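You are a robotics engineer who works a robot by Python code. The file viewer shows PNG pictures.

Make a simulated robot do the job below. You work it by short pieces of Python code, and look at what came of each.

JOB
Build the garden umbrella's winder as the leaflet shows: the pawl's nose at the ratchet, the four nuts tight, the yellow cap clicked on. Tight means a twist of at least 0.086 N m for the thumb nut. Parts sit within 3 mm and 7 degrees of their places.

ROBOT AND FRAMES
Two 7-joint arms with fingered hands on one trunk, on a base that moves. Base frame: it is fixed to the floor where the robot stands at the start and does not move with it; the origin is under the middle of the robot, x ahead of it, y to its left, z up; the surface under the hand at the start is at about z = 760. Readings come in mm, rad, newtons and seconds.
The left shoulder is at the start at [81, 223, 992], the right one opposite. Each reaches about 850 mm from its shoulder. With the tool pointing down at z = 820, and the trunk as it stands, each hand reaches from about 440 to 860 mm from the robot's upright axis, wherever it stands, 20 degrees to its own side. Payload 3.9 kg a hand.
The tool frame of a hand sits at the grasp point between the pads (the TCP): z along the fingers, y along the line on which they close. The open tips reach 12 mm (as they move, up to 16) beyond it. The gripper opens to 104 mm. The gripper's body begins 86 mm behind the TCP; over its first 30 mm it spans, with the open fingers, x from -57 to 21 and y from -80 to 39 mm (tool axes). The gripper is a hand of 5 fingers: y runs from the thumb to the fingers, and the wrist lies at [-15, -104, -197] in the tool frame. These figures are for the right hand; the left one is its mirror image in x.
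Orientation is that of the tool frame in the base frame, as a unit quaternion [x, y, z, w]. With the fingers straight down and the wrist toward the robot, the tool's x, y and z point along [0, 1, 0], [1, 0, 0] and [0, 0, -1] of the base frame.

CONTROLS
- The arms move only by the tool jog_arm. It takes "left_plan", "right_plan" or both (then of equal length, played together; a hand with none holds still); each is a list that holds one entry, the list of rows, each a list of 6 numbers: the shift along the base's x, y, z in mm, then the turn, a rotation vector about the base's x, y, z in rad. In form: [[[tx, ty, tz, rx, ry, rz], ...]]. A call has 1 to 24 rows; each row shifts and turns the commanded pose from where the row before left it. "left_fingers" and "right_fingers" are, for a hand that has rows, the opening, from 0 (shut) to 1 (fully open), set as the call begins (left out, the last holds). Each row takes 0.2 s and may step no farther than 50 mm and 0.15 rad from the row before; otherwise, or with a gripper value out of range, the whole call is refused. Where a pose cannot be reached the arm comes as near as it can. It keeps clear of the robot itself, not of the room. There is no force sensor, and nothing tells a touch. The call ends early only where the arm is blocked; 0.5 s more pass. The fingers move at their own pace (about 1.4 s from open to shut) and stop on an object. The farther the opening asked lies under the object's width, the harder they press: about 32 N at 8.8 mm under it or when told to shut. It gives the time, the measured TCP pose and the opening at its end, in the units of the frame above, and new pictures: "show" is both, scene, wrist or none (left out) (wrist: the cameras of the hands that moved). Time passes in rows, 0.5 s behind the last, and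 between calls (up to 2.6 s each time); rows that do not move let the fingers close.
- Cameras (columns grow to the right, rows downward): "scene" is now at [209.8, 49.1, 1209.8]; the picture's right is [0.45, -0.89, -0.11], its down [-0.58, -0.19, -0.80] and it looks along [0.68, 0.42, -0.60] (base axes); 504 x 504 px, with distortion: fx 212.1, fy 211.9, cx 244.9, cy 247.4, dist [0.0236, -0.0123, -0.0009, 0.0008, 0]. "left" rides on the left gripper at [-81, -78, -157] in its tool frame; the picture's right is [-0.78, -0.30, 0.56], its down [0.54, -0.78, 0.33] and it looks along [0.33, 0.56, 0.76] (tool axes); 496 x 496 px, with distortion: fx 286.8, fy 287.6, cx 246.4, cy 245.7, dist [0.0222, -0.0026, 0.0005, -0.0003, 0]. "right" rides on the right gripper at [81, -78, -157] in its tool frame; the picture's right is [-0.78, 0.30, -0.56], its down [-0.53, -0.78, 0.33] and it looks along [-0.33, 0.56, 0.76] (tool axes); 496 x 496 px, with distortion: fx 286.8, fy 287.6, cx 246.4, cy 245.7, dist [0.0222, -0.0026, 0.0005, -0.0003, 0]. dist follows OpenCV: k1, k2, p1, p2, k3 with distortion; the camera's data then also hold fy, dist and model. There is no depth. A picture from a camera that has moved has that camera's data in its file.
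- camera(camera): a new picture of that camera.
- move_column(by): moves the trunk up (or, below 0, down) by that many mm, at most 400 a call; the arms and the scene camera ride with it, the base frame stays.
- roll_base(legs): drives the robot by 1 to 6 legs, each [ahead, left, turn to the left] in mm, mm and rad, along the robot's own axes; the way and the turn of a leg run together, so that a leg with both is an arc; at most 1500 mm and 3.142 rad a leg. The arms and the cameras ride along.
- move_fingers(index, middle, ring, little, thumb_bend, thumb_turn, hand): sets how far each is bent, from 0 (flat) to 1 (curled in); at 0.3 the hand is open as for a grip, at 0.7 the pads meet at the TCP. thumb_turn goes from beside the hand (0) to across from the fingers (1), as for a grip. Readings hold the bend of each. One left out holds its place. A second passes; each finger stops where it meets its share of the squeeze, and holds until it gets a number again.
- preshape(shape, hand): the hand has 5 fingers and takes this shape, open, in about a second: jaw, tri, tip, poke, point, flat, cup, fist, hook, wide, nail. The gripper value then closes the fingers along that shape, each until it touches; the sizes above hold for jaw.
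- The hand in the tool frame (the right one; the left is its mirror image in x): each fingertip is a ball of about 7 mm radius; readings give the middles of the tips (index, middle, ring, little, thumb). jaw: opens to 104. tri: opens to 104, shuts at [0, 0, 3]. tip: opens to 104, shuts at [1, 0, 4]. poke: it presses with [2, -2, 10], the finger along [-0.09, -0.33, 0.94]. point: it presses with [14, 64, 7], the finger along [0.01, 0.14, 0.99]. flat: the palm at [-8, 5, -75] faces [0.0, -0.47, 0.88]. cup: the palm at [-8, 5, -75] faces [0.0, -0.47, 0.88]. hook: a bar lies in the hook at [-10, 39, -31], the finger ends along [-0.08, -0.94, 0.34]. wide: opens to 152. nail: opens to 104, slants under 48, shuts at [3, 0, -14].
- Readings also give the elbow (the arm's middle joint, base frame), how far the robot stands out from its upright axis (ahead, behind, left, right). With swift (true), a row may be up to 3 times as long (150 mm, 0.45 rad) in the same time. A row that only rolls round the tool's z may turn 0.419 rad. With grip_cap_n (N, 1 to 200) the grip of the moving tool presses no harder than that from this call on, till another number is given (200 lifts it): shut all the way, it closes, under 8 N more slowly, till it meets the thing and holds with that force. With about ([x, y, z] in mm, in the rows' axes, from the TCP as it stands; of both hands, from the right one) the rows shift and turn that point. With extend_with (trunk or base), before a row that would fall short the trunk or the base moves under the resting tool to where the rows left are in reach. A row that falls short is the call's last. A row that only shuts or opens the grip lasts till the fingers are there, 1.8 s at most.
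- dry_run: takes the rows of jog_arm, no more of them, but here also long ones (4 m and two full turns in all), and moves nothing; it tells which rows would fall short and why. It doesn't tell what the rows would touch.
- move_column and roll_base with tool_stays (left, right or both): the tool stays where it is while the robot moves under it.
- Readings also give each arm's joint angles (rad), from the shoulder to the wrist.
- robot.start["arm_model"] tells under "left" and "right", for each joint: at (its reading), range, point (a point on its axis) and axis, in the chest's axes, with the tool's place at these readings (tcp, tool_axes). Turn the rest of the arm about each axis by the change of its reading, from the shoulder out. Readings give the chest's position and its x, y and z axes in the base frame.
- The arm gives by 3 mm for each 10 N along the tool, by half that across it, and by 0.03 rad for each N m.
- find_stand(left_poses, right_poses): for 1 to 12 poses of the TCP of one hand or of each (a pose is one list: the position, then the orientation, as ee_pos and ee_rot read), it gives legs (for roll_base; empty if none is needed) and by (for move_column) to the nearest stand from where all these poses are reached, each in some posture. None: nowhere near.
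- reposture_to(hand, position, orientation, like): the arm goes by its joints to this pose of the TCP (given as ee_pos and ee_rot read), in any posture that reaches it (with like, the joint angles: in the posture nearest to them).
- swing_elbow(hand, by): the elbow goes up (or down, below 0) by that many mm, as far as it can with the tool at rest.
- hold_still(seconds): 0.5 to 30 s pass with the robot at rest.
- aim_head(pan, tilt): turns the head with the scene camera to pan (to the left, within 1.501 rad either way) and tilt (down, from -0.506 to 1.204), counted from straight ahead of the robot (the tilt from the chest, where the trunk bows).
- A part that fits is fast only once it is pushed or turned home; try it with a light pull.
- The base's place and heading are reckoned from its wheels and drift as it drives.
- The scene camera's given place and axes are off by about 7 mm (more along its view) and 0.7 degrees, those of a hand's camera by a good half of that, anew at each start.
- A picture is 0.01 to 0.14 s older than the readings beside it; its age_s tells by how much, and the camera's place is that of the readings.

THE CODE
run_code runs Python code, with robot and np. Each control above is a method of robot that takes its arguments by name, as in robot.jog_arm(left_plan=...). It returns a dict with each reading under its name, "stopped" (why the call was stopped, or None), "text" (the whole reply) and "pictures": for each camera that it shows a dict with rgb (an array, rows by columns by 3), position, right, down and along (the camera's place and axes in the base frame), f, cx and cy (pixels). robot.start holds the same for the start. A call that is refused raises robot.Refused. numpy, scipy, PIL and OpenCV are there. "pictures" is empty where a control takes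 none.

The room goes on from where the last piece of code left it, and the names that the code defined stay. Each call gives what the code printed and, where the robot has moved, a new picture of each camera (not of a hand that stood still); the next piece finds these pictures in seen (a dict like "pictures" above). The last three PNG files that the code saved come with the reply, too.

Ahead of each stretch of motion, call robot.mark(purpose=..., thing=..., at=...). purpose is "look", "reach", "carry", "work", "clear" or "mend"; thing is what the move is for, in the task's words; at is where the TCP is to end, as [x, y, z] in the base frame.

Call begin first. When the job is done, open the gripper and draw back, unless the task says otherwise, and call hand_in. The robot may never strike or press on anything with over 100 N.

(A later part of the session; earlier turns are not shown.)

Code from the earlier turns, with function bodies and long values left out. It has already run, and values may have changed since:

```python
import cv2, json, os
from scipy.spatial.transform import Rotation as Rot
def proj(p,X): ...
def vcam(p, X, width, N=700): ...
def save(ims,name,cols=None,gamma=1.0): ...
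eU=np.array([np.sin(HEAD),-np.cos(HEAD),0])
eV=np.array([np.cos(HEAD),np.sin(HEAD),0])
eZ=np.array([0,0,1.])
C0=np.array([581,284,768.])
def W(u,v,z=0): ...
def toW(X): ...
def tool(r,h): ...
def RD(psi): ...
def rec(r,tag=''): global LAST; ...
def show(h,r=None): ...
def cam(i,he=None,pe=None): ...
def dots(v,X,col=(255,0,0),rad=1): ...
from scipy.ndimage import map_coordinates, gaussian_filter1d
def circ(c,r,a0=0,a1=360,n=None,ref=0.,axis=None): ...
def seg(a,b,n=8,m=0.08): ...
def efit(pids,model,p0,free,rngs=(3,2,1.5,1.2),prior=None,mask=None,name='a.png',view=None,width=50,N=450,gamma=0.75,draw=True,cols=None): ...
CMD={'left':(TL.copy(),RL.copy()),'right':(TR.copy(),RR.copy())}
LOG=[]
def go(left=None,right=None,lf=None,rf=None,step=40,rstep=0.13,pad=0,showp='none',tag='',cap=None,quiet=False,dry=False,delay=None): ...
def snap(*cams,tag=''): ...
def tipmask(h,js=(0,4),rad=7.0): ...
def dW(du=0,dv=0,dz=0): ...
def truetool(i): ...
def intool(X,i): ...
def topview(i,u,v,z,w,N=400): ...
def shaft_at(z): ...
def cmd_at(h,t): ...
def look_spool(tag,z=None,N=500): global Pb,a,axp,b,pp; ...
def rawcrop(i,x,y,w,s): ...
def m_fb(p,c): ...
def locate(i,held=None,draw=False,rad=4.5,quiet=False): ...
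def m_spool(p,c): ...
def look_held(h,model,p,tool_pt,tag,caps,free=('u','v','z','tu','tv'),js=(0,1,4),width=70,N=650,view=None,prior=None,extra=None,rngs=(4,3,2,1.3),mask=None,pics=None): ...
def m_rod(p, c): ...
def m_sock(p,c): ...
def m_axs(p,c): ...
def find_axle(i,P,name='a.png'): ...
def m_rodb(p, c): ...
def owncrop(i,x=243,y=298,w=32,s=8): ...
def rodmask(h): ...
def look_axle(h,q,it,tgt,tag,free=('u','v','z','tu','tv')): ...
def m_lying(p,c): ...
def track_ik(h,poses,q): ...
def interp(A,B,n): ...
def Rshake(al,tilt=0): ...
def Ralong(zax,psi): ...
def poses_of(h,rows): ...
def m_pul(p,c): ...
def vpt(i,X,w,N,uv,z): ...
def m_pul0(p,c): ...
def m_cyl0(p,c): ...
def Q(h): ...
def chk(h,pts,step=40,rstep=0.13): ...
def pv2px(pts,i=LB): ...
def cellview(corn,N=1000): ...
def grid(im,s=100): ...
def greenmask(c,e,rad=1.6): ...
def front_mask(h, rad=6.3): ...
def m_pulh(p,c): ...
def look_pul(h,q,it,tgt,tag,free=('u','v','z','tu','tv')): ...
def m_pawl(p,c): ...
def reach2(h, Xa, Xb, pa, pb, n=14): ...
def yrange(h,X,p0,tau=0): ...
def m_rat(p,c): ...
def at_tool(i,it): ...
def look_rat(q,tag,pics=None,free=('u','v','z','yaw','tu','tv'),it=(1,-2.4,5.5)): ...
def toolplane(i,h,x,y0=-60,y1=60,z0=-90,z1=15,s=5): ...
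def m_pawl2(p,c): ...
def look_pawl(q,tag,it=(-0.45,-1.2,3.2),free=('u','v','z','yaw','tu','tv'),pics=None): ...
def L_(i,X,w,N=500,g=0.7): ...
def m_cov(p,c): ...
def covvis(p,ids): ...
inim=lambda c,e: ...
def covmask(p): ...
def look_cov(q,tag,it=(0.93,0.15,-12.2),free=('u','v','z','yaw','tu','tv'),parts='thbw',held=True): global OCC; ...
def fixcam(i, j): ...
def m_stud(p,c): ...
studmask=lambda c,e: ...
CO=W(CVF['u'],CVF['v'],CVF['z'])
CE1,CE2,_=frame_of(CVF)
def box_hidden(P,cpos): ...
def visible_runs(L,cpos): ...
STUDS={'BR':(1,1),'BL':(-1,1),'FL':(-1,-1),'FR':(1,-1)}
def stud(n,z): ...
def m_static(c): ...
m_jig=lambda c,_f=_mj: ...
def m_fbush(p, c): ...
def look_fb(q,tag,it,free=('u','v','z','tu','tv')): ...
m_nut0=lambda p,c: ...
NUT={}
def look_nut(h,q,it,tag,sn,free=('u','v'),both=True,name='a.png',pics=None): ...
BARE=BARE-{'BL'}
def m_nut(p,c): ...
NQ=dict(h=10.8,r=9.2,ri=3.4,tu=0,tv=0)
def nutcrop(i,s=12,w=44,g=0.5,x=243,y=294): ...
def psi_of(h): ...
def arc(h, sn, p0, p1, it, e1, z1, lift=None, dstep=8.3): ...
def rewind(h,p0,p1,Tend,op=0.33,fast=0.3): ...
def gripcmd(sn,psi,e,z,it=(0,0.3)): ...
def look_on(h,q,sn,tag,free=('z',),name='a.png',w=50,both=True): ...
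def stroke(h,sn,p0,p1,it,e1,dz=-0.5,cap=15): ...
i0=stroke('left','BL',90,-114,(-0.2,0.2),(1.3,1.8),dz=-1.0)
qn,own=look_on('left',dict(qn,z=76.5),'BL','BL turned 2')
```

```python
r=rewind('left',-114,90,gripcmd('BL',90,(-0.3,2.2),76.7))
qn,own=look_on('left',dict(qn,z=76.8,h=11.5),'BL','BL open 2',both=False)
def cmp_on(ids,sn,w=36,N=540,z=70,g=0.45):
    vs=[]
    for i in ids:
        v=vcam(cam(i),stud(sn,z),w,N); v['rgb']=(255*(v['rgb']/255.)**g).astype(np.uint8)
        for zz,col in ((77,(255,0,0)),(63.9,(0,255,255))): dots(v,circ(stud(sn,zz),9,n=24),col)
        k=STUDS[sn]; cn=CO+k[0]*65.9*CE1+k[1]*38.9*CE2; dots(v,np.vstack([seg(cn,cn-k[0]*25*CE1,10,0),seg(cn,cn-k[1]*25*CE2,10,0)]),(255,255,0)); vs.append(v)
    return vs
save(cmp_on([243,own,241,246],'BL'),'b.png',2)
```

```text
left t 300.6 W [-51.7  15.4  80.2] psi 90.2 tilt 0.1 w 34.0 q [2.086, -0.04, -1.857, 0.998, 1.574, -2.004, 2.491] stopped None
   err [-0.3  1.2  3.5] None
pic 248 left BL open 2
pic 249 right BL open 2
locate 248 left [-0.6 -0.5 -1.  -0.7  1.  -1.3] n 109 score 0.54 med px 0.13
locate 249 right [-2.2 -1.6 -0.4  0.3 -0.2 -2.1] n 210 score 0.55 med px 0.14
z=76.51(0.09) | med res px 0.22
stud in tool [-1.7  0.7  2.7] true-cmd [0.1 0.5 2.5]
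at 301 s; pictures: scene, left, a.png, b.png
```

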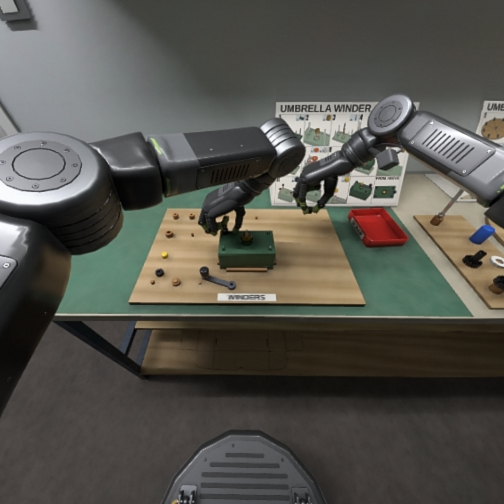

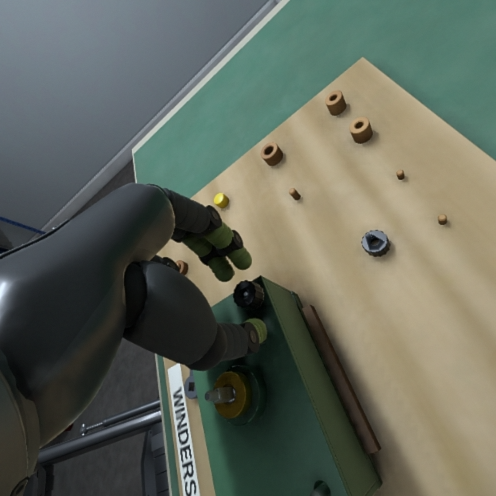

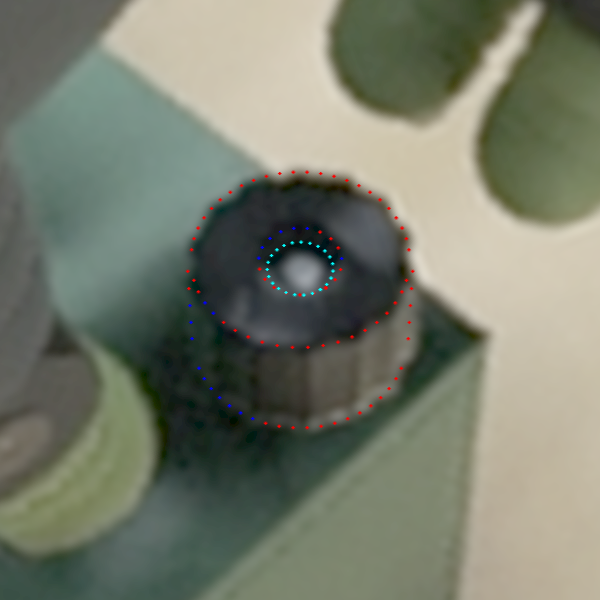

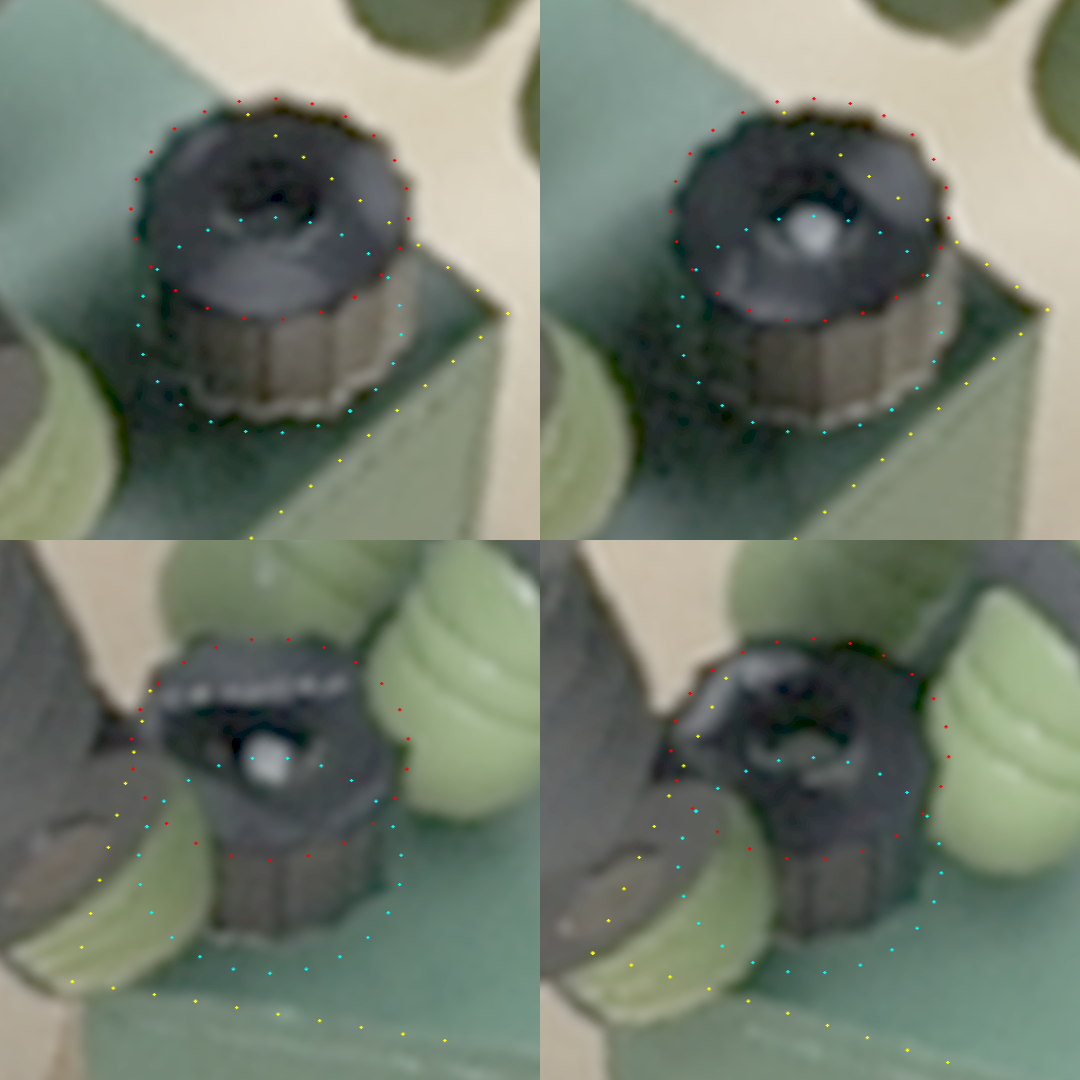

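```python
TURNS={'BL':384.0}; ZN={'BL':76.9}
def rollrows(deg,per=0.205):
    tot=np.radians(deg); n=int(np.ceil(abs(tot)/per)); return [[0.,0.,0.,0.,0.,float(tot/n)]]*n
def play(h,rows,**kw):
    r=rec(robot.jog_arm(**{h+'_plan':[[[float(x) for x in r_] for r_ in rows]]},**kw)); T,R=CMD[h]
    for r_ in rows: T=T+np.array(r_[:3]); R=Rot.from_rotvec(r_[3:]).as_matrix()@R
    CMD[h]=(T,R); LOG.append((h,CMD[h],r)); Tm,Rm=tool(r,h)
    print(h,'t %.1f psi %.1f err'%(r['t'],psi_of(h)),(toW(Tm)-toW(T)).round(1),'rot',(1e3*Rot.from_matrix(Rm@R.T).as_rotvec()).round(0),'tips',[r[h+'_fingertips'][j] for j in (0,1,4)],r['stopped'])
    if r['stopped']: print(r['text'][:600])
    return r
def nut_open_look(h,sn,tag):
    i,=snap(h,tag=tag); locate(i,quiet=True); S=toW(stud(sn,0))
    q,vs=efit([i],m_nut,dict(NQ,u=S[0],v=S[1],z=ZN[sn]),['u','v'],mask=front_mask(h),rngs=(2.5,1.5,1.2),width=50,N=500,name=None,gamma=0.5)
    T,R=truetool(i); X=W(q['u'],q['v'],ZN[sn]); d=X-R@np.array([0,0.2,0.9])-T
    print('nut in tool',intool(X,i).round(1),'correction',toW(C0+d).round(1)); return i,d,vs[0]
def grip_turn(h,sn,deg,d=np.zeros(3),cap=15):
    rows=[list(d)+[0,0,0]]+[[0]*6]*3+rollrows(-deg)
    r=play(h,rows,**{h+'_fingers':0.0},grip_cap_n=cap); TURNS[sn]+=deg; ZN[sn]-=deg/360*1.0; return r
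def back(h,deg,d=np.zeros(3),op=0.33):
    return play(h,[list(d)+[0,0,0],[0]*6]+rollrows(deg,0.3),**{h+'_fingers':op})
i,d,v=nut_open_look('left','BL','BL open 2b')
r=grip_turn('left','BL',222,d*0.85)
j,=snap('left',tag='BL turned 3')
r=back('left',228,dW(0,0,-0.3))
i2,d,v2=nut_open_look('left','BL','BL open 3')
save([v,v2],'a.png'); save(cmp_on([i,i2],'BL')+[cv2.resize(nutcrop(j),(540,540))],'b.png')
```

```text
pic 250 left BL open 2b
u=-52.02(0.07) v=16.85(0.07) | med res px 0.23
nut in tool [-2.2  0.7  2.2] correction [-0.5  2.2 -1.3]
left t 305.6 psi -132.0 err [-2.1  3.   3.4] rot [ 1. -4. -2.] tips [[-8.2, 11.0, 4.0], [8.4, 12.0, 4.1], [-0.5, -14.4, 3.2]] None
pic 251 left BL turned 3
left t 310.4 psi 96.0 err [-1.1  0.4  3.6] rot [-4.  1. 12.] tips [[-7.6, 23.1, 3.9], [7.7, 25.0, 4.2], [-0.4, -24.9, 2.7]] None
pic 252 left BL open 3
u=-51.73(0.07) v=16.82(0.08) | med res px 0.22
nut in tool [ 0.4 -0.1  1.2] correction [ 0.3 -0.3 -0.3]
at 310 s; pictures: scene, left, a.png, b.png
```

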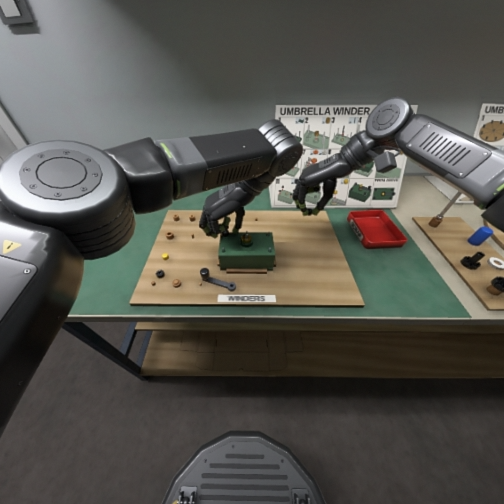

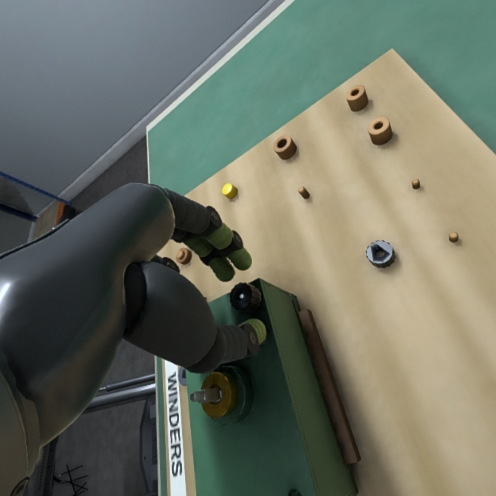

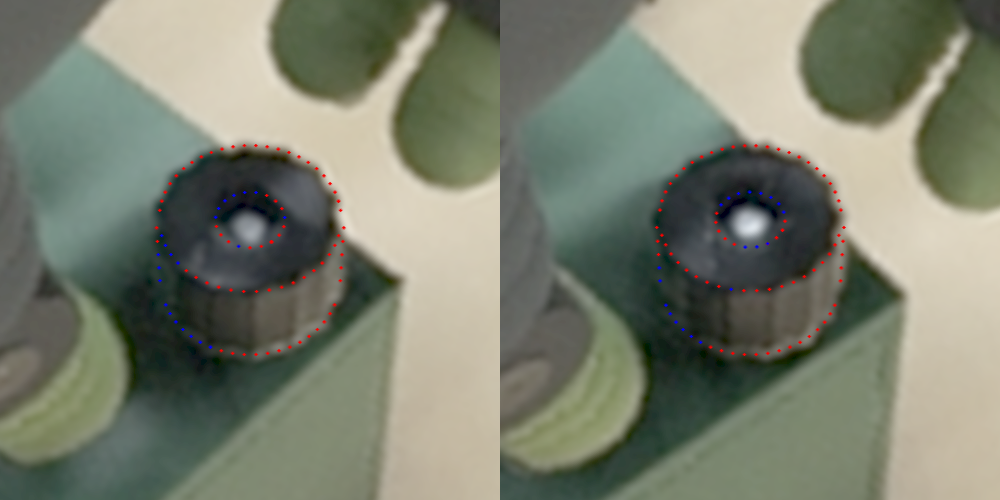

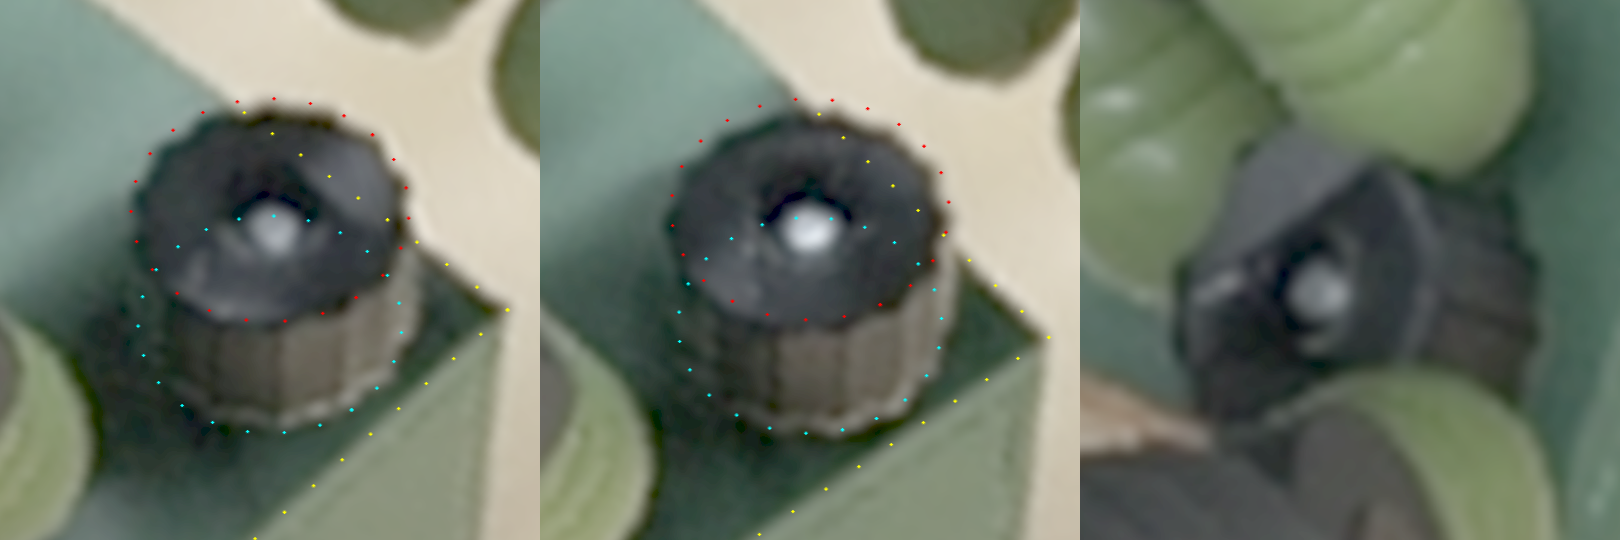

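```python
def ribphase(i,sn,q=None,span=55,show=None,h='left',rng_=None):
    c=cam(i); S=toW(stud(sn,0))
    if q is None:
        q,_=efit([i],m_nut,dict(NQ,u=S[0],v=S[1],z=ZN[sn]),['u','v'],mask=front_mask(h),rngs=(2.5,1.5,1.2),draw=False)
    o=W(q['u'],q['v'],q['z']); d=c['position']-o; a0=np.degrees(np.arctan2(d@eV,d@eU))
    th=a0+np.arange(*(rng_ or (-span,span)),0.5); zz=np.arange(2.5,8.6,0.5); t=np.radians(th)
    P=o+9.1*(np.cos(t)[None,:,None]*eU+np.sin(t)[None,:,None]*eV)-zz[:,None,None]*eZ
    uv=proj(c,P.reshape(-1,3)); g=map_coordinates(c['rgb'].astype(float).mean(2),[uv[:,1],uv[:,0]],order=3).reshape(len(zz),-1).mean(0)
    g=np.log(g+3); g=g-gaussian_filter1d(g,14); w=np.hanning(len(g)); z=(w*-g*np.exp(1j*14*t)).sum()/w.sum()
    return (np.degrees(np.angle(z))/14)%(360/14),abs(z)
def ribstep(i0,i1,sn,deg,h='left'):
    p0,m0=ribphase(i0,sn,h=h); p1,m1=ribphase(i1,sn,h=h); P=360/14
    print('ribs %.1f (%.3f) -> %.1f (%.3f); nut lags the stroke by %.1f mod 25.7'%(p0,m0,p1,m1,((p1-p0+deg+P/2)%P)-P/2))
ribstep(243,248,'BL',204); ribstep(250,252,'BL',222)
i=i2
r=grip_turn('left','BL',228,d*0.8)
j,=snap('left',tag='BL turned 4')
r=back('left',228,dW(0,0,-0.3))
i2,d,v2=nut_open_look('left','BL','BL open 4'); ribstep(i,i2,'BL',228)
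save(cmp_on([i,i2],'BL')+[cv2.resize(nutcrop(j),(540,540))],'b.png')
```

```text
u=-52.74(0.07) v=16.12(0.08) | med res px 0.26
u=-52.31(0.08) v=16.58(0.07) | med res px 0.23
ribs 14.1 (0.050) -> 16.2 (0.050); nut lags the stroke by 0.4 mod 25.7
u=-52.37(0.07) v=16.58(0.07) | med res px 0.24
u=-51.73(0.07) v=16.82(0.08) | med res px 0.22
ribs 16.2 (0.042) -> 10.6 (0.047); nut lags the stroke by 10.6 mod 25.7
left t 316.6 psi -132.0 err [-1.2  0.4  3.4] rot [-5.  6.  5.] tips [[-9.0, 10.2, 3.7], [9.1, 10.5, 3.9], [1.1, -14.0, 1.9]] None
pic 253 left BL turned 4
left t 321.7 psi 96.0 err [-0.2  1.7  3.9] rot [ 0. -2.  8.] tips [[-7.7, 23.8, 3.3], [9.0, 23.7, 4.1], [0.0, -25.1, 2.8]] None
pic 254 left BL open 4
u=-51.73(0.07) v=16.77(0.07) | med res px 0.22
nut in tool [0.1 0.9 1.4] correction [-0.7 -0.1 -0.5]
u=-52.05(0.07) v=16.47(0.08) | med res px 0.21
u=-51.73(0.07) v=16.77(0.07) | med res px 0.22
ribs 10.3 (0.047) -> 14.7 (0.045); nut lags the stroke by 0.9 mod 25.7
at 322 s; pictures: scene, b.png
```

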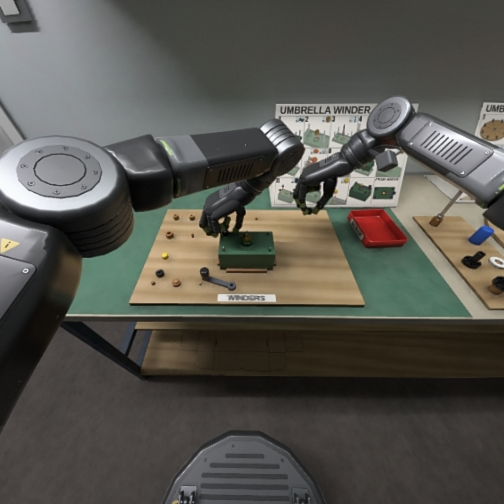

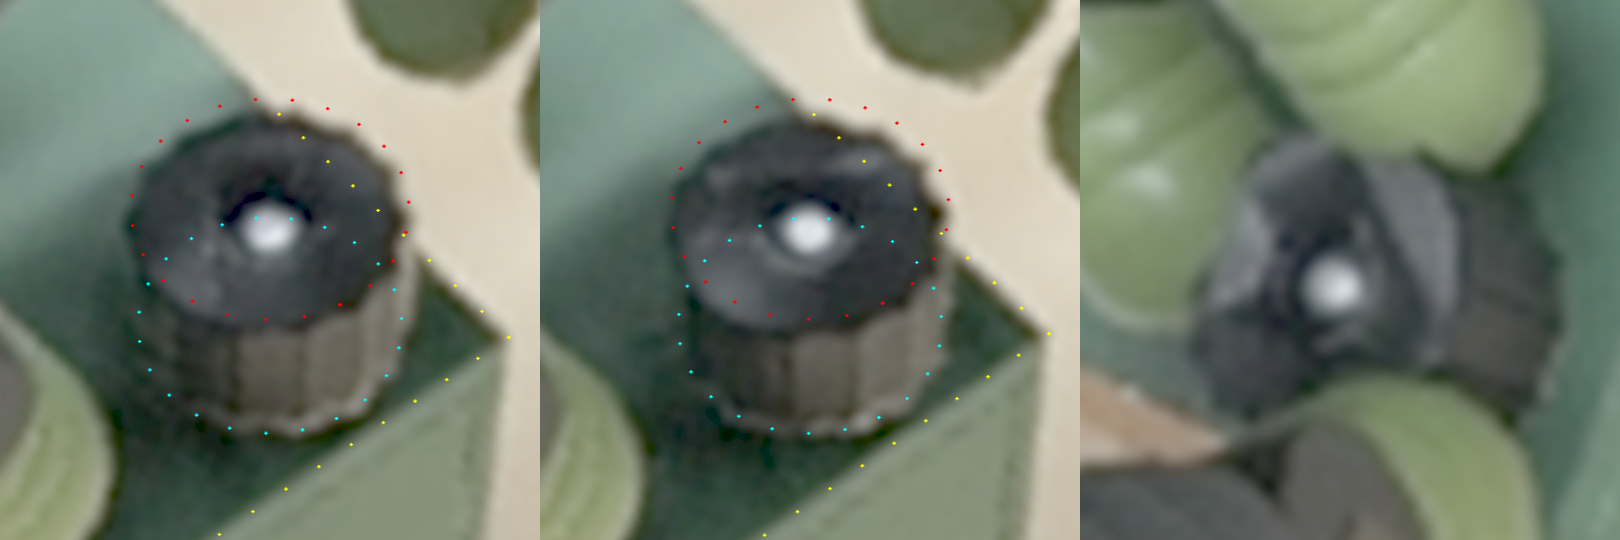

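```python
i=i2; ids=[]
r=play('left',[list(d*0.8)+[0,0,0]]+[[0]*6]*3,left_fingers=0.0,grip_cap_n=15); ids+=snap('left',tag='BL g5')
for k in range(2):
    r=play('left',rollrows(-76)); ids+=snap('left',tag='BL g5+'); TURNS['BL']+=76; ZN['BL']-=0.2
save([nutcrop(k) for k in ids],'b.png')
```

```text
left t 324.3 psi 96.0 err [0.4 1.6 3.2] rot [ 2. -2.  8.] tips [[-9.0, 9.9, 4.3], [9.4, 10.9, 3.8], [-0.4, -14.6, 3.2]] None
pic 255 left BL g5
left t 326.1 psi 20.0 err [0.7 1.1 2.3] rot [ 2. -1.  2.] tips [[-9.0, 9.9, 4.3], [9.9, 10.0, 3.6], [-0.1, -14.2, 2.4]] None
pic 256 left BL g5+
left t 328.0 psi -56.0 err [1.  0.3 2.6] rot [-0. -4.  3.] tips [[-9.0, 9.9, 4.3], [10.1, 10.6, 4.5], [-0.2, -14.3, 2.3]] None
pic 257 left BL g5+
at 328 s; pictures: scene, left, b.png
```

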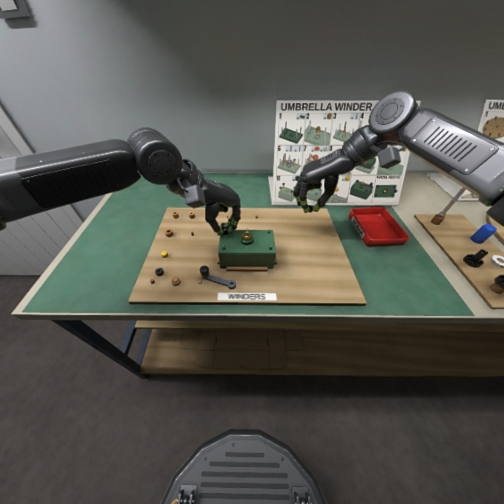

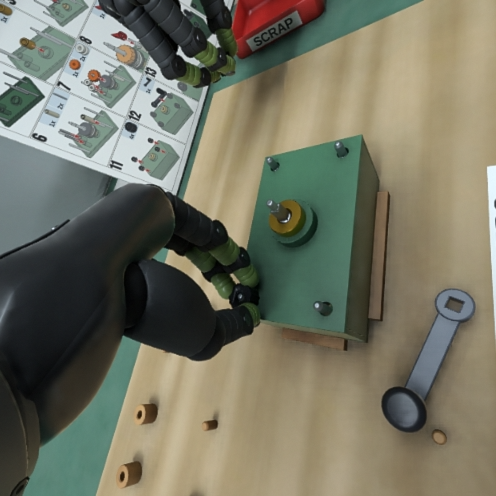

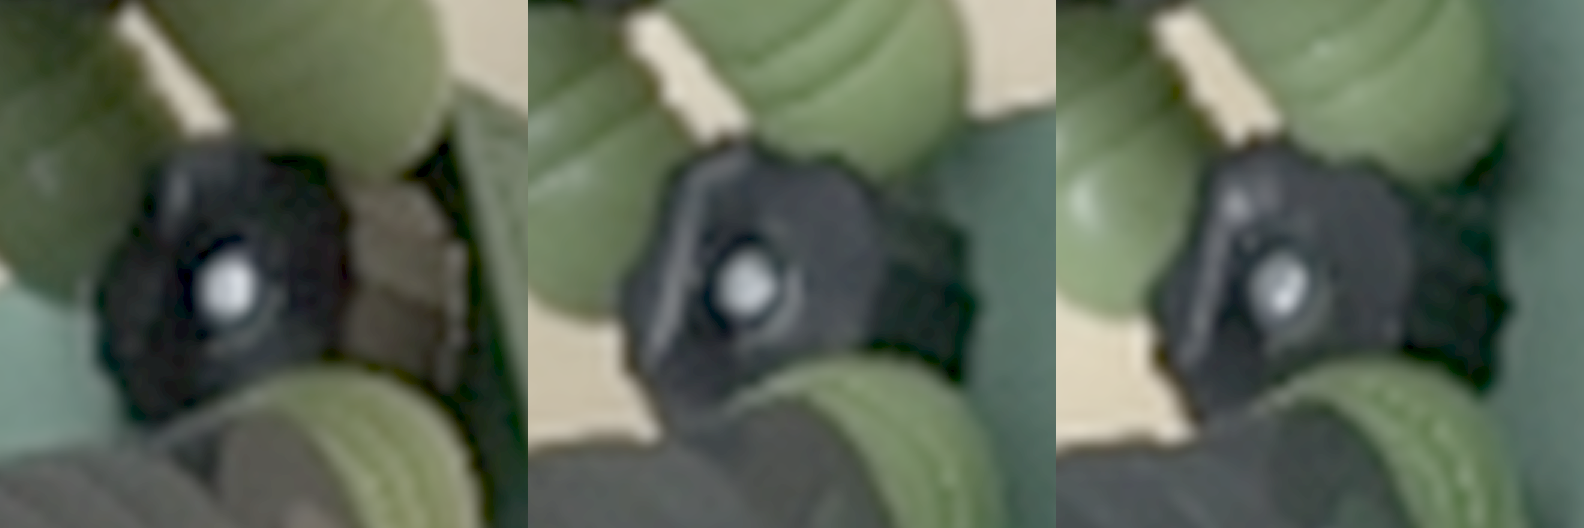

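```python
r=play('left',rollrows(-76)); ids+=snap('left',tag='BL g5+'); TURNS['BL']+=76; ZN['BL']-=0.2
save([nutcrop(k) for k in ids[1:]],'b.png'); print(TURNS,ZN)
```

```text
left t 329.8 psi -132.0 err [-1.3  1.1  4.2] rot [-9.  5.  6.] tips [[-9.0, 9.9, 4.3], [10.1, 10.6, 4.5], [-0.2, -14.3, 2.3]] None
pic 258 left BL g5+
{'BL': 1062.0} {'BL': 75.05}
at 330 s; pictures: scene, left, b.png
```

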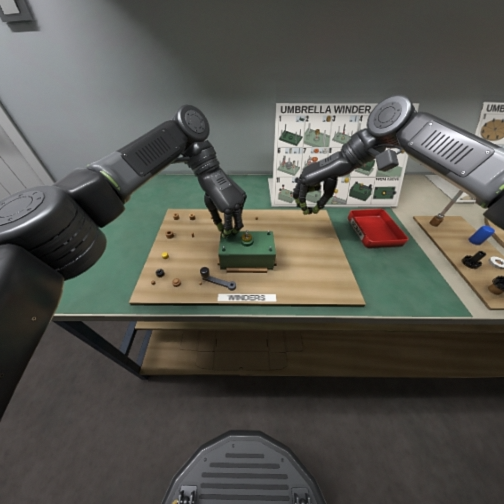

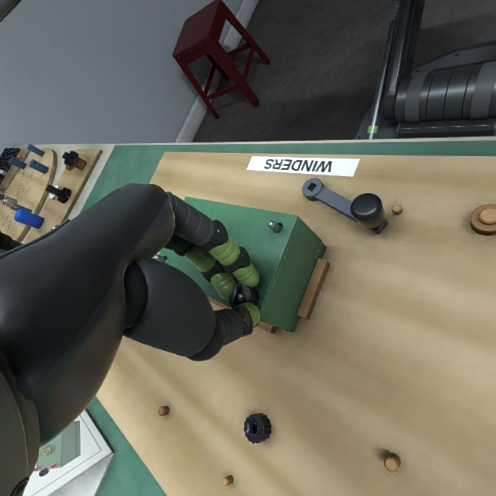

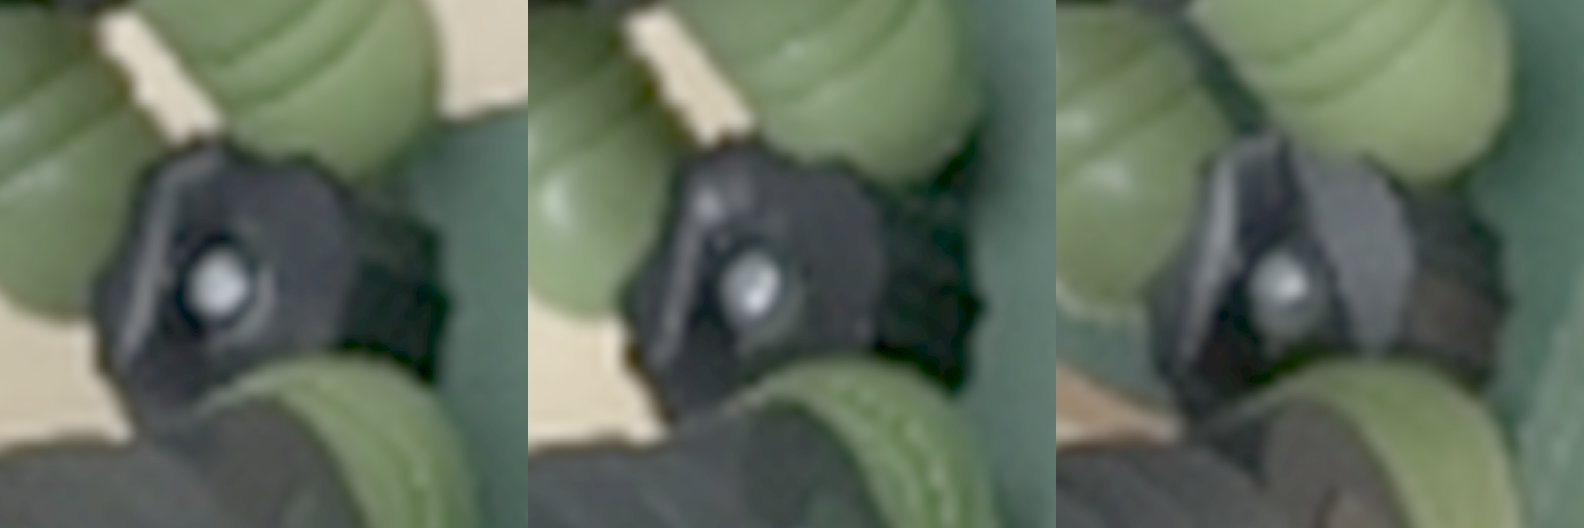

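```python
r=back('left',228,dW(0,0,-0.2))
i2,d,v2=nut_open_look('left','BL','BL open 5'); ribstep(i,i2,'BL',228); ids=[]
r=play('left',[list(d*0.8)+[0,0,0]]+[[0]*6]*3,left_fingers=0.0,grip_cap_n=15); ids+=snap('left',tag='BL g6')
r=play('left',rollrows(-76)); ids+=snap('left',tag='BL g6+'); TURNS['BL']+=76
save(cmp_on([i,i2],'BL'),'a.png'); save([nutcrop(k) for k in ids],'b.png')
```

```text
left t 334.6 psi 96.0 err [-0.9  1.1  4.6] rot [ 3. -6.  8.] tips [[-8.7, 24.0, 4.5], [10.0, 23.7, 3.7], [1.4, -25.9, 2.4]] None
pic 259 left BL open 5
u=-51.83(0.07) v=16.93(0.07) | med res px 0.19
nut in tool [-0.6 -1.5  1.1] correction [ 1.7  0.8 -0.2]
u=-52.02(0.07) v=16.45(0.08) | med res px 0.27
u=-51.83(0.07) v=16.93(0.07) | med res px 0.19
ribs 14.5 (0.046) -> 16.9 (0.054); nut lags the stroke by -1.0 mod 25.7
left t 335.9 psi 96.0 err [0.9 0.1 2.5] rot [ 2.  0. 10.] tips [[-8.9, 10.3, 3.9], [8.9, 11.7, 3.0], [-0.5, -15.8, 3.8]] None
pic 260 left BL g6
left t 337.9 psi 20.0 err [-0.8  1.3  3.4] rot [-3.  2.  7.] tips [[-10.4, 10.0, 4.6], [10.0, 9.1, 3.6], [-2.0, -15.1, 2.9]] None
pic 261 left BL g6+
at 338 s; pictures: scene, left, a.png, b.png
```

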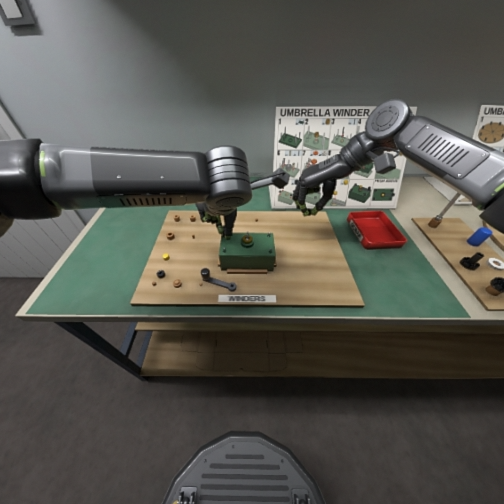

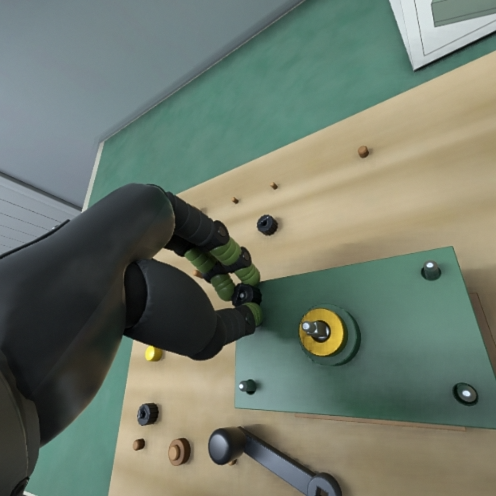

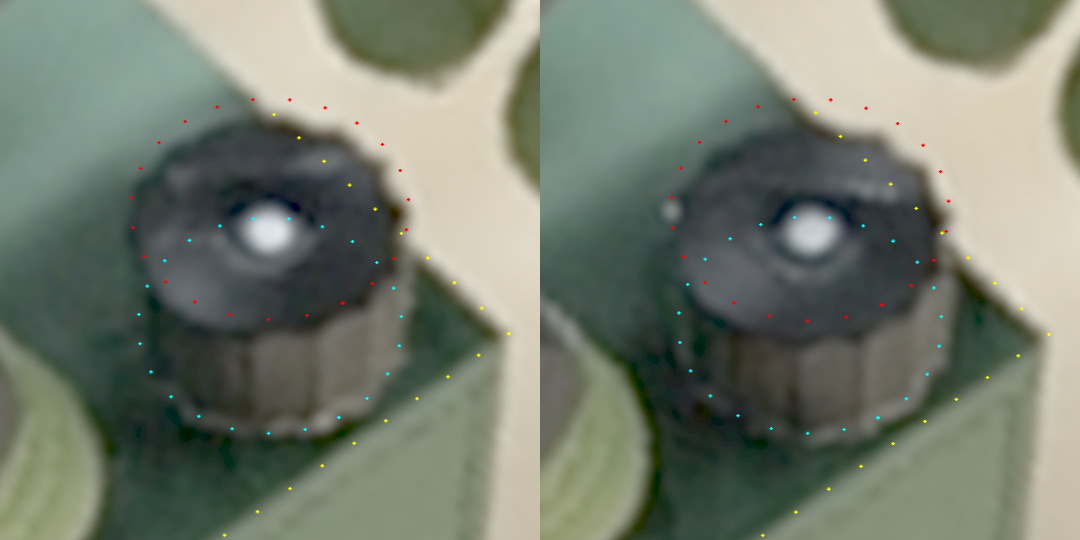

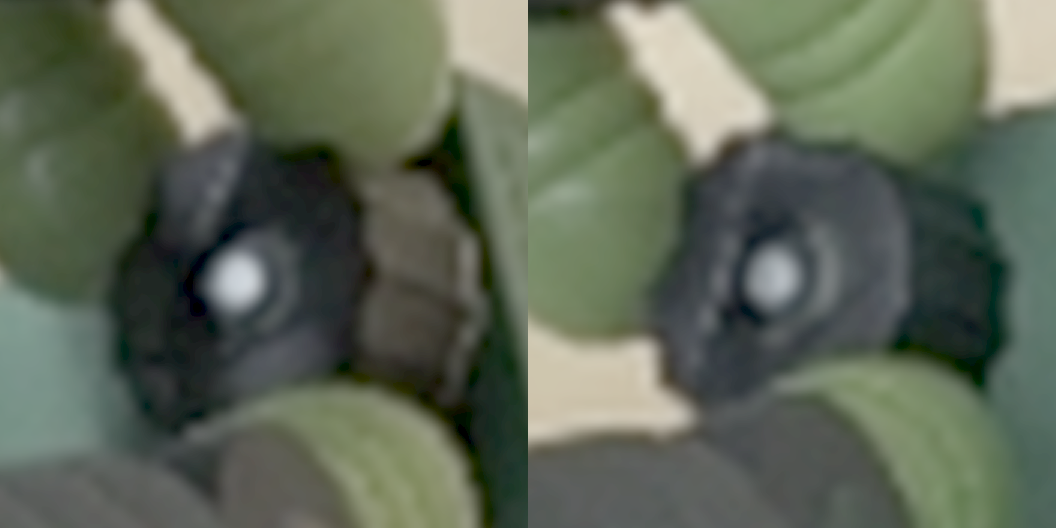

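```python
def nuttop(i,sn,N=420,w=30,g=0.45):
    # the nut's top face as seen from above, in the base's axes
    S=toW(stud(sn,0)); im=topview(i,S[0]+0.2,S[1]+0.3,ZN[sn],w,N); return (255*(im/255.)**g).astype(np.uint8)
for k in range(2):
    r=play('left',rollrows(-20,0.12)); ids+=snap('left',tag='BL g6+'); TURNS['BL']+=20
for k in ids: locate(k,quiet=True)
save([nutcrop(k,s=10,w=42) for k in ids]+[nuttop(k,'BL') for k in ids],'b.png',4)
```

```text
left t 339.0 psi 0.0 err [-2.   2.2  2.8] rot [-2.  1. 13.] tips [[-10.7, 10.5, 4.9], [8.5, 9.4, 2.7], [-2.0, -15.1, 2.9]] None
pic 262 left BL g6+
left t 340.2 psi -20.0 err [-2.9  2.9  4.2] rot [ 3. -7. 16.] tips [[-8.2, 13.0, 5.4], [9.4, 6.4, 2.9], [3.4, -13.5, 2.0]] None
pic 263 left BL g6+
at 340 s; pictures: scene, left, b.png
```

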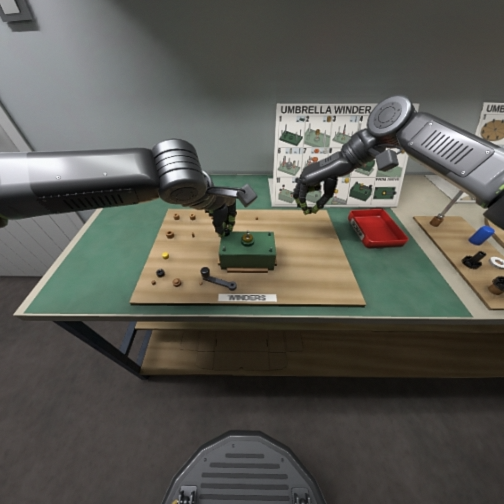

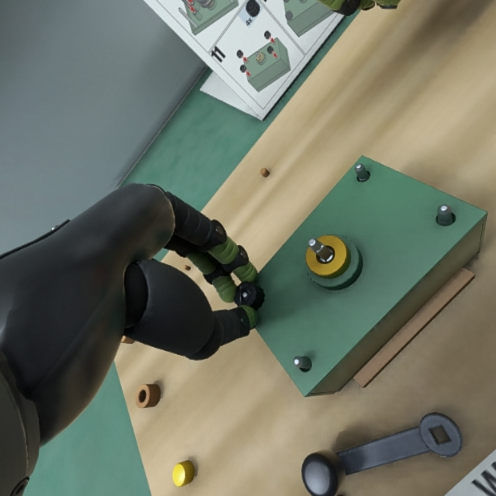

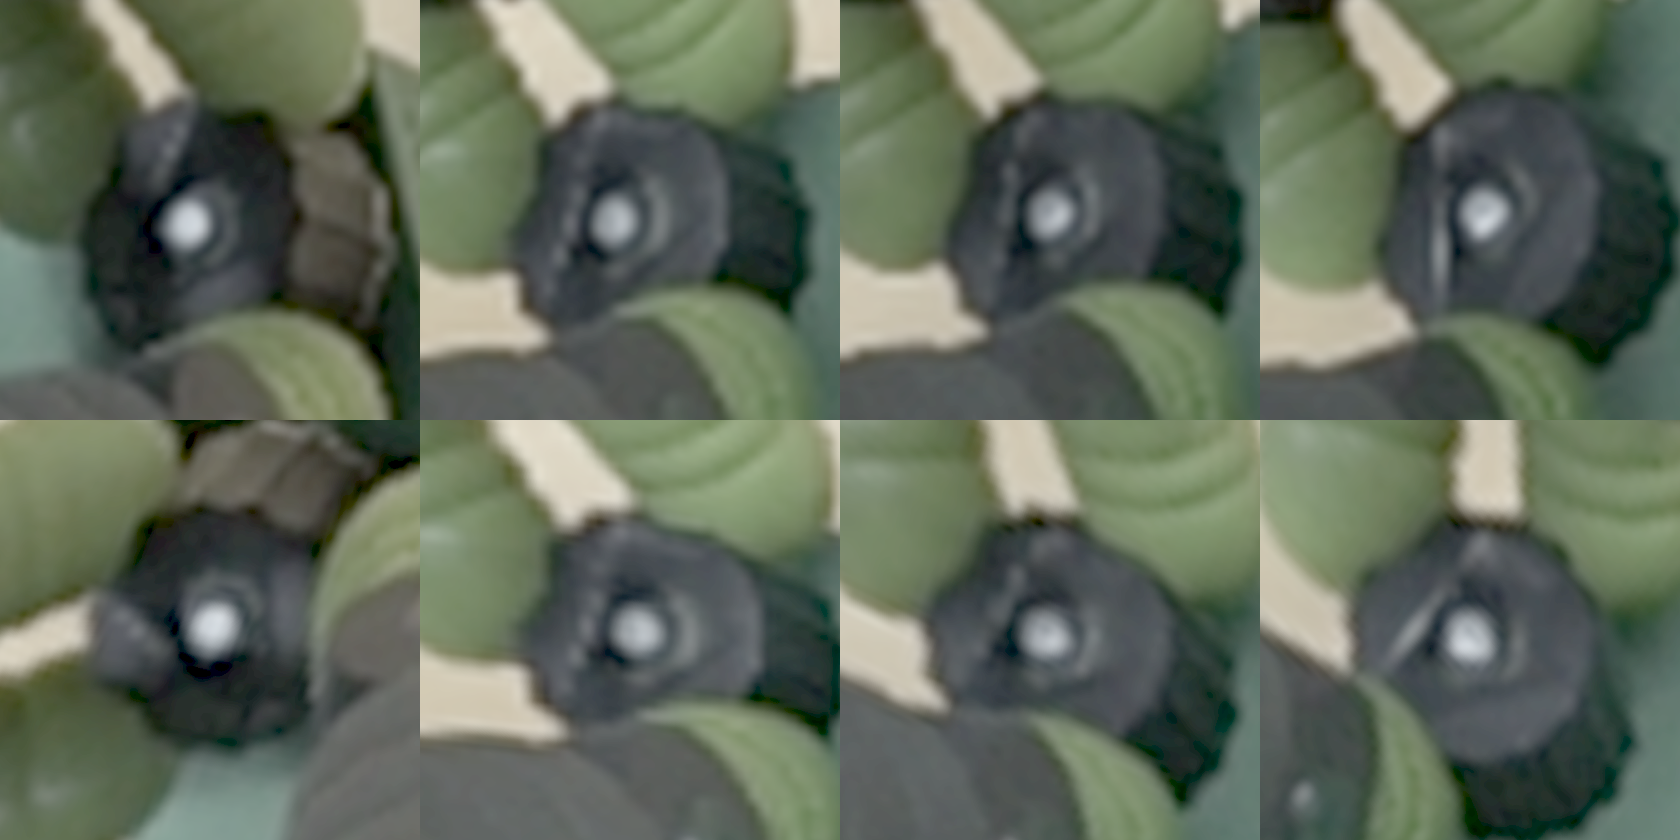

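```python
ZN['BL']=74.8
r=back('left',60,dW(0,0,0.5))
i,d,v=nut_open_look('left','BL','BL open 6'); print(ribphase(i,'BL')); ids=[i]
r=play('left',[list(d*0.9)+[0,0,0]]+[[0]*6]*3,left_fingers=0.0,grip_cap_n=20); ids+=snap('left',tag='BL g7')
for k in range(2):
    r=play('left',rollrows(-22,0.13)); ids+=snap('left',tag='BL g7+')
for k in ids[1:]: locate(k,quiet=True)
save([nutcrop(k,s=10,w=42) for k in ids]+[nuttop(k,'BL') for k in ids],'b.png',4)
```

```text
left t 342.9 psi 40.0 err [-0.2  2.   2.5] rot [-3. -1.  7.] tips [[-8.5, 24.6, 4.4], [9.2, 24.4, 3.7], [-0.1, -25.2, 2.9]] None
pic 264 left BL open 6
u=-50.92(0.06) v=16.56(0.09) | med res px 0.21
nut in tool [ 0.8 -1.6 -0. ] correction [ 0.6 -1.8  0.9]
u=-50.92(0.06) v=16.56(0.09) | med res px 0.21
(np.float64(17.21263486712042), np.float64(0.050822284351501365))
left t 344.2 psi 40.0 err [-0.8  2.3  2.9] rot [-4. -0.  1.] tips [[-8.8, 11.6, 3.9], [9.6, 11.5, 3.6], [-0.2, -14.9, 2.9]] None
pic 265 left BL g7
left t 345.5 psi 18.0 err [-2.   1.8  0.7] rot [ 6. -1.  2.] tips [[-8.8, 11.6, 3.9], [8.8, 9.2, 2.4], [-4.6, -12.3, 2.0]] None
pic 266 left BL g7+
left t 346.6 psi -4.0 err [-1.8  1.9  0.3] rot [-1. -1.  8.] tips [[-7.8, 12.3, 4.1], [11.5, 9.2, 3.0], [-5.1, -11.4, 2.2]] None
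pic 267 left BL g7+
at 347 s; pictures: scene, left, b.png
```

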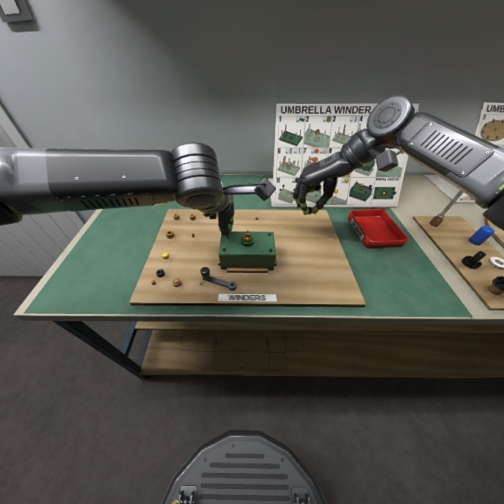

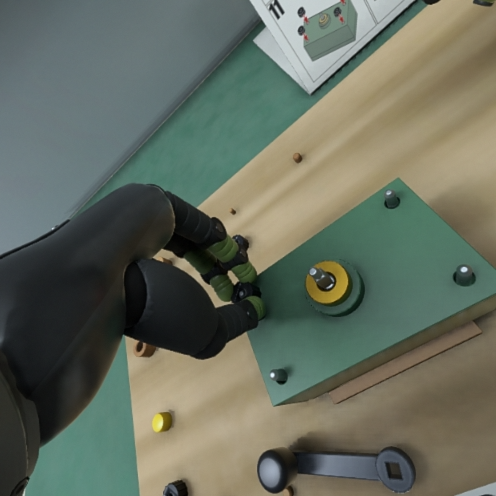

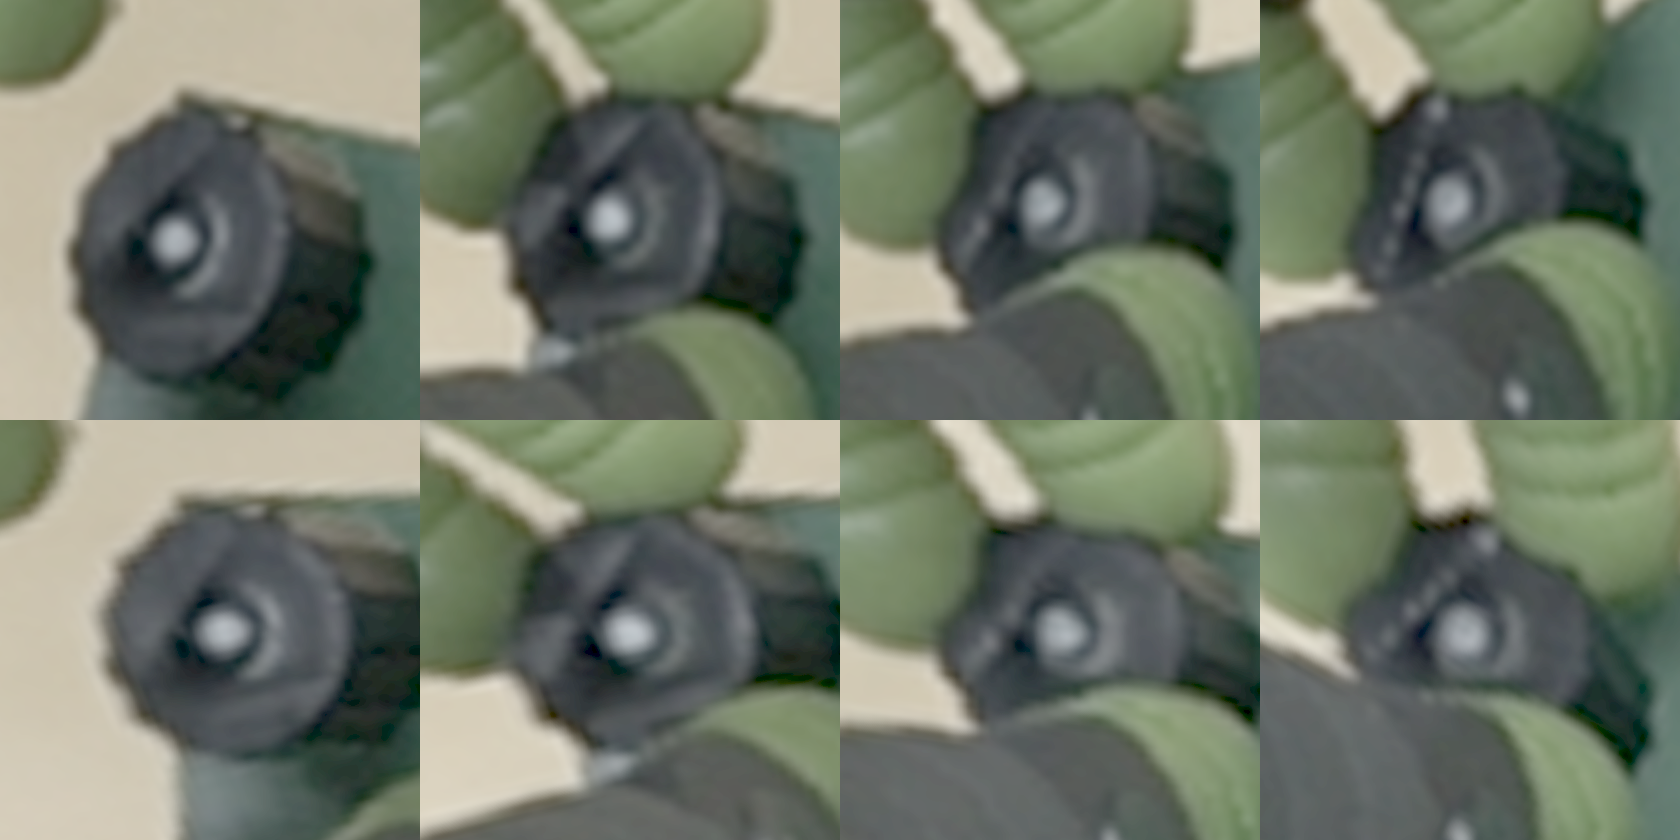

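```python
robot.mark(purpose='clear',thing='the first thumb nut',at=list(W(-60,10,108).round()))
r=go(left=[],lf=0.33,pad=1,quiet=True)
iBL,=snap('left',tag='BL done'); locate(iBL); print(ribphase(iBL,'BL'))
l0=CMD['left'][0]
Lp=[(l0+dW(0,0,28),None),(W(-140,-30,95),RD(20)),(W(-208.5,-67.5,41),RD(40))]
PSR=128
TR_=stud('BR',91)-RD(PSR)@np.array([-1,-0.8,0])+dW(-1,-0.5,-1)
Rp=[(W(100,40,104),RD(100)),(TR_+dW(0,0,8),RD(PSR)),(TR_,None)]
chk('left',Lp+[(W(-208.5,-67.5,16),None),(stud('FL',100),RD(100))]); chk('right',Rp)
robot.mark(purpose='carry',thing='the second thumb nut',at=list(TR_.round()))
r=go(left=Lp,right=Rp,step={'left':[14,30,22],'right':[25,15,4]},delay={'right':2},rstep=0.14)
BARE=BARE-{'BR'}
qn,own=look_nut('right',NQ,(-1,-0.8,1.3),'nut over BR','BR',both=False)
qL,v1=efit([own-1],m_nut0,dict(NUT['n3'],z=16,r=9.2,ri=3.4),['u','v'],mask=tipmask('left',(0,1,4)),rngs=(4,3,2,1.5),width=50,N=600,name='b.png',gamma=0.5)
print(intool(W(qL['u'],qL['v'],qL['z']),own-1).round(1))
```

```text
pic 268 left BL done
locate 268 left [-2.   1.1 -2.1 -1.3 -2.1 16.8] n 184 score 0.41 med px 0.19
u=-52.17(0.05) v=16.68(0.05) | med res px 0.19
(np.float64(10.085453216512947), np.float64(0.05351737595187116))
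left 18 rows; end q [ 2.28 -0.03 -2.06  1.17  1.96 -1.93  2.74] margin [0.69 0.37 0.5  0.42 0.9  0.08 0.26]
right 8 rows; end q [ 1.92  0.17 -1.54  0.69  2.24 -1.74 -1.61] margin [1.   0.56 0.98 0.65 0.61 0.26 1.39]
left t 351.9 W [-207.7  -66.1   43.8] psi 40.1 tilt 0.3 w 37.4 q [2.19, 0.74, -1.951, 2.087, 1.159, -1.609, 2.04] stopped None
   err(meas-cmd) uvz [0.8 1.4 2.8] rot mrad [-5. -2.  2.] tips [[-8.4, 23.3, 4.0], [8.7, 25.9, 3.6], [-1.3, -26.0, 1.5]]
right t 351.9 W [57.  16.7 89.9] psi 128.0 tilt 0.2 w 6.9 q [1.913, 0.182, -1.531, 0.705, 2.238, -1.738, -1.618] stopped None
   err(meas-cmd) uvz [ 2.   1.2 -0.1] rot mrad [4. 2. 1.] tips [[8.5, 7.1, 4.1], [-9.0, 10.6, 4.0], [-0.7, -12.1, 3.0]]
pic 269 left nut over BR
pic 270 right nut over BR
numpy/_core/fromnumeric.py:3860: RuntimeWarning: Mean of empty slice.
  return _methods._mean(a, axis=axis, dtype=dtype,
numpy/_core/_methods.py:144: RuntimeWarning: invalid value encountered in scalar divide
  ret = ret.dtype.type(ret / rcount)
locate 269 left [0. 0. 0. 0. 0. 0.] n 1 score 0.00 med px nan
locate 270 right [-1.1  0.3 -1.9  3.7 -0.5  7. ] n 119 score 0.39 med px 0.30
u=57.04(0.14) v=17.40(0.20) | med res px 0.21
guess [56.55 16.91 86.73] stud [56.05 17.26 75.4 ] in tool [-1.1 -1.5  1.3] true-cmd [ 1.5  0.1 -2. ]
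u=-206.81(0.06) v=-64.58(0.05) | med res px 0.21
[-1.5  0.7 27.8]
at 352 s; pictures: scene, right, left, a.png, b.png
```

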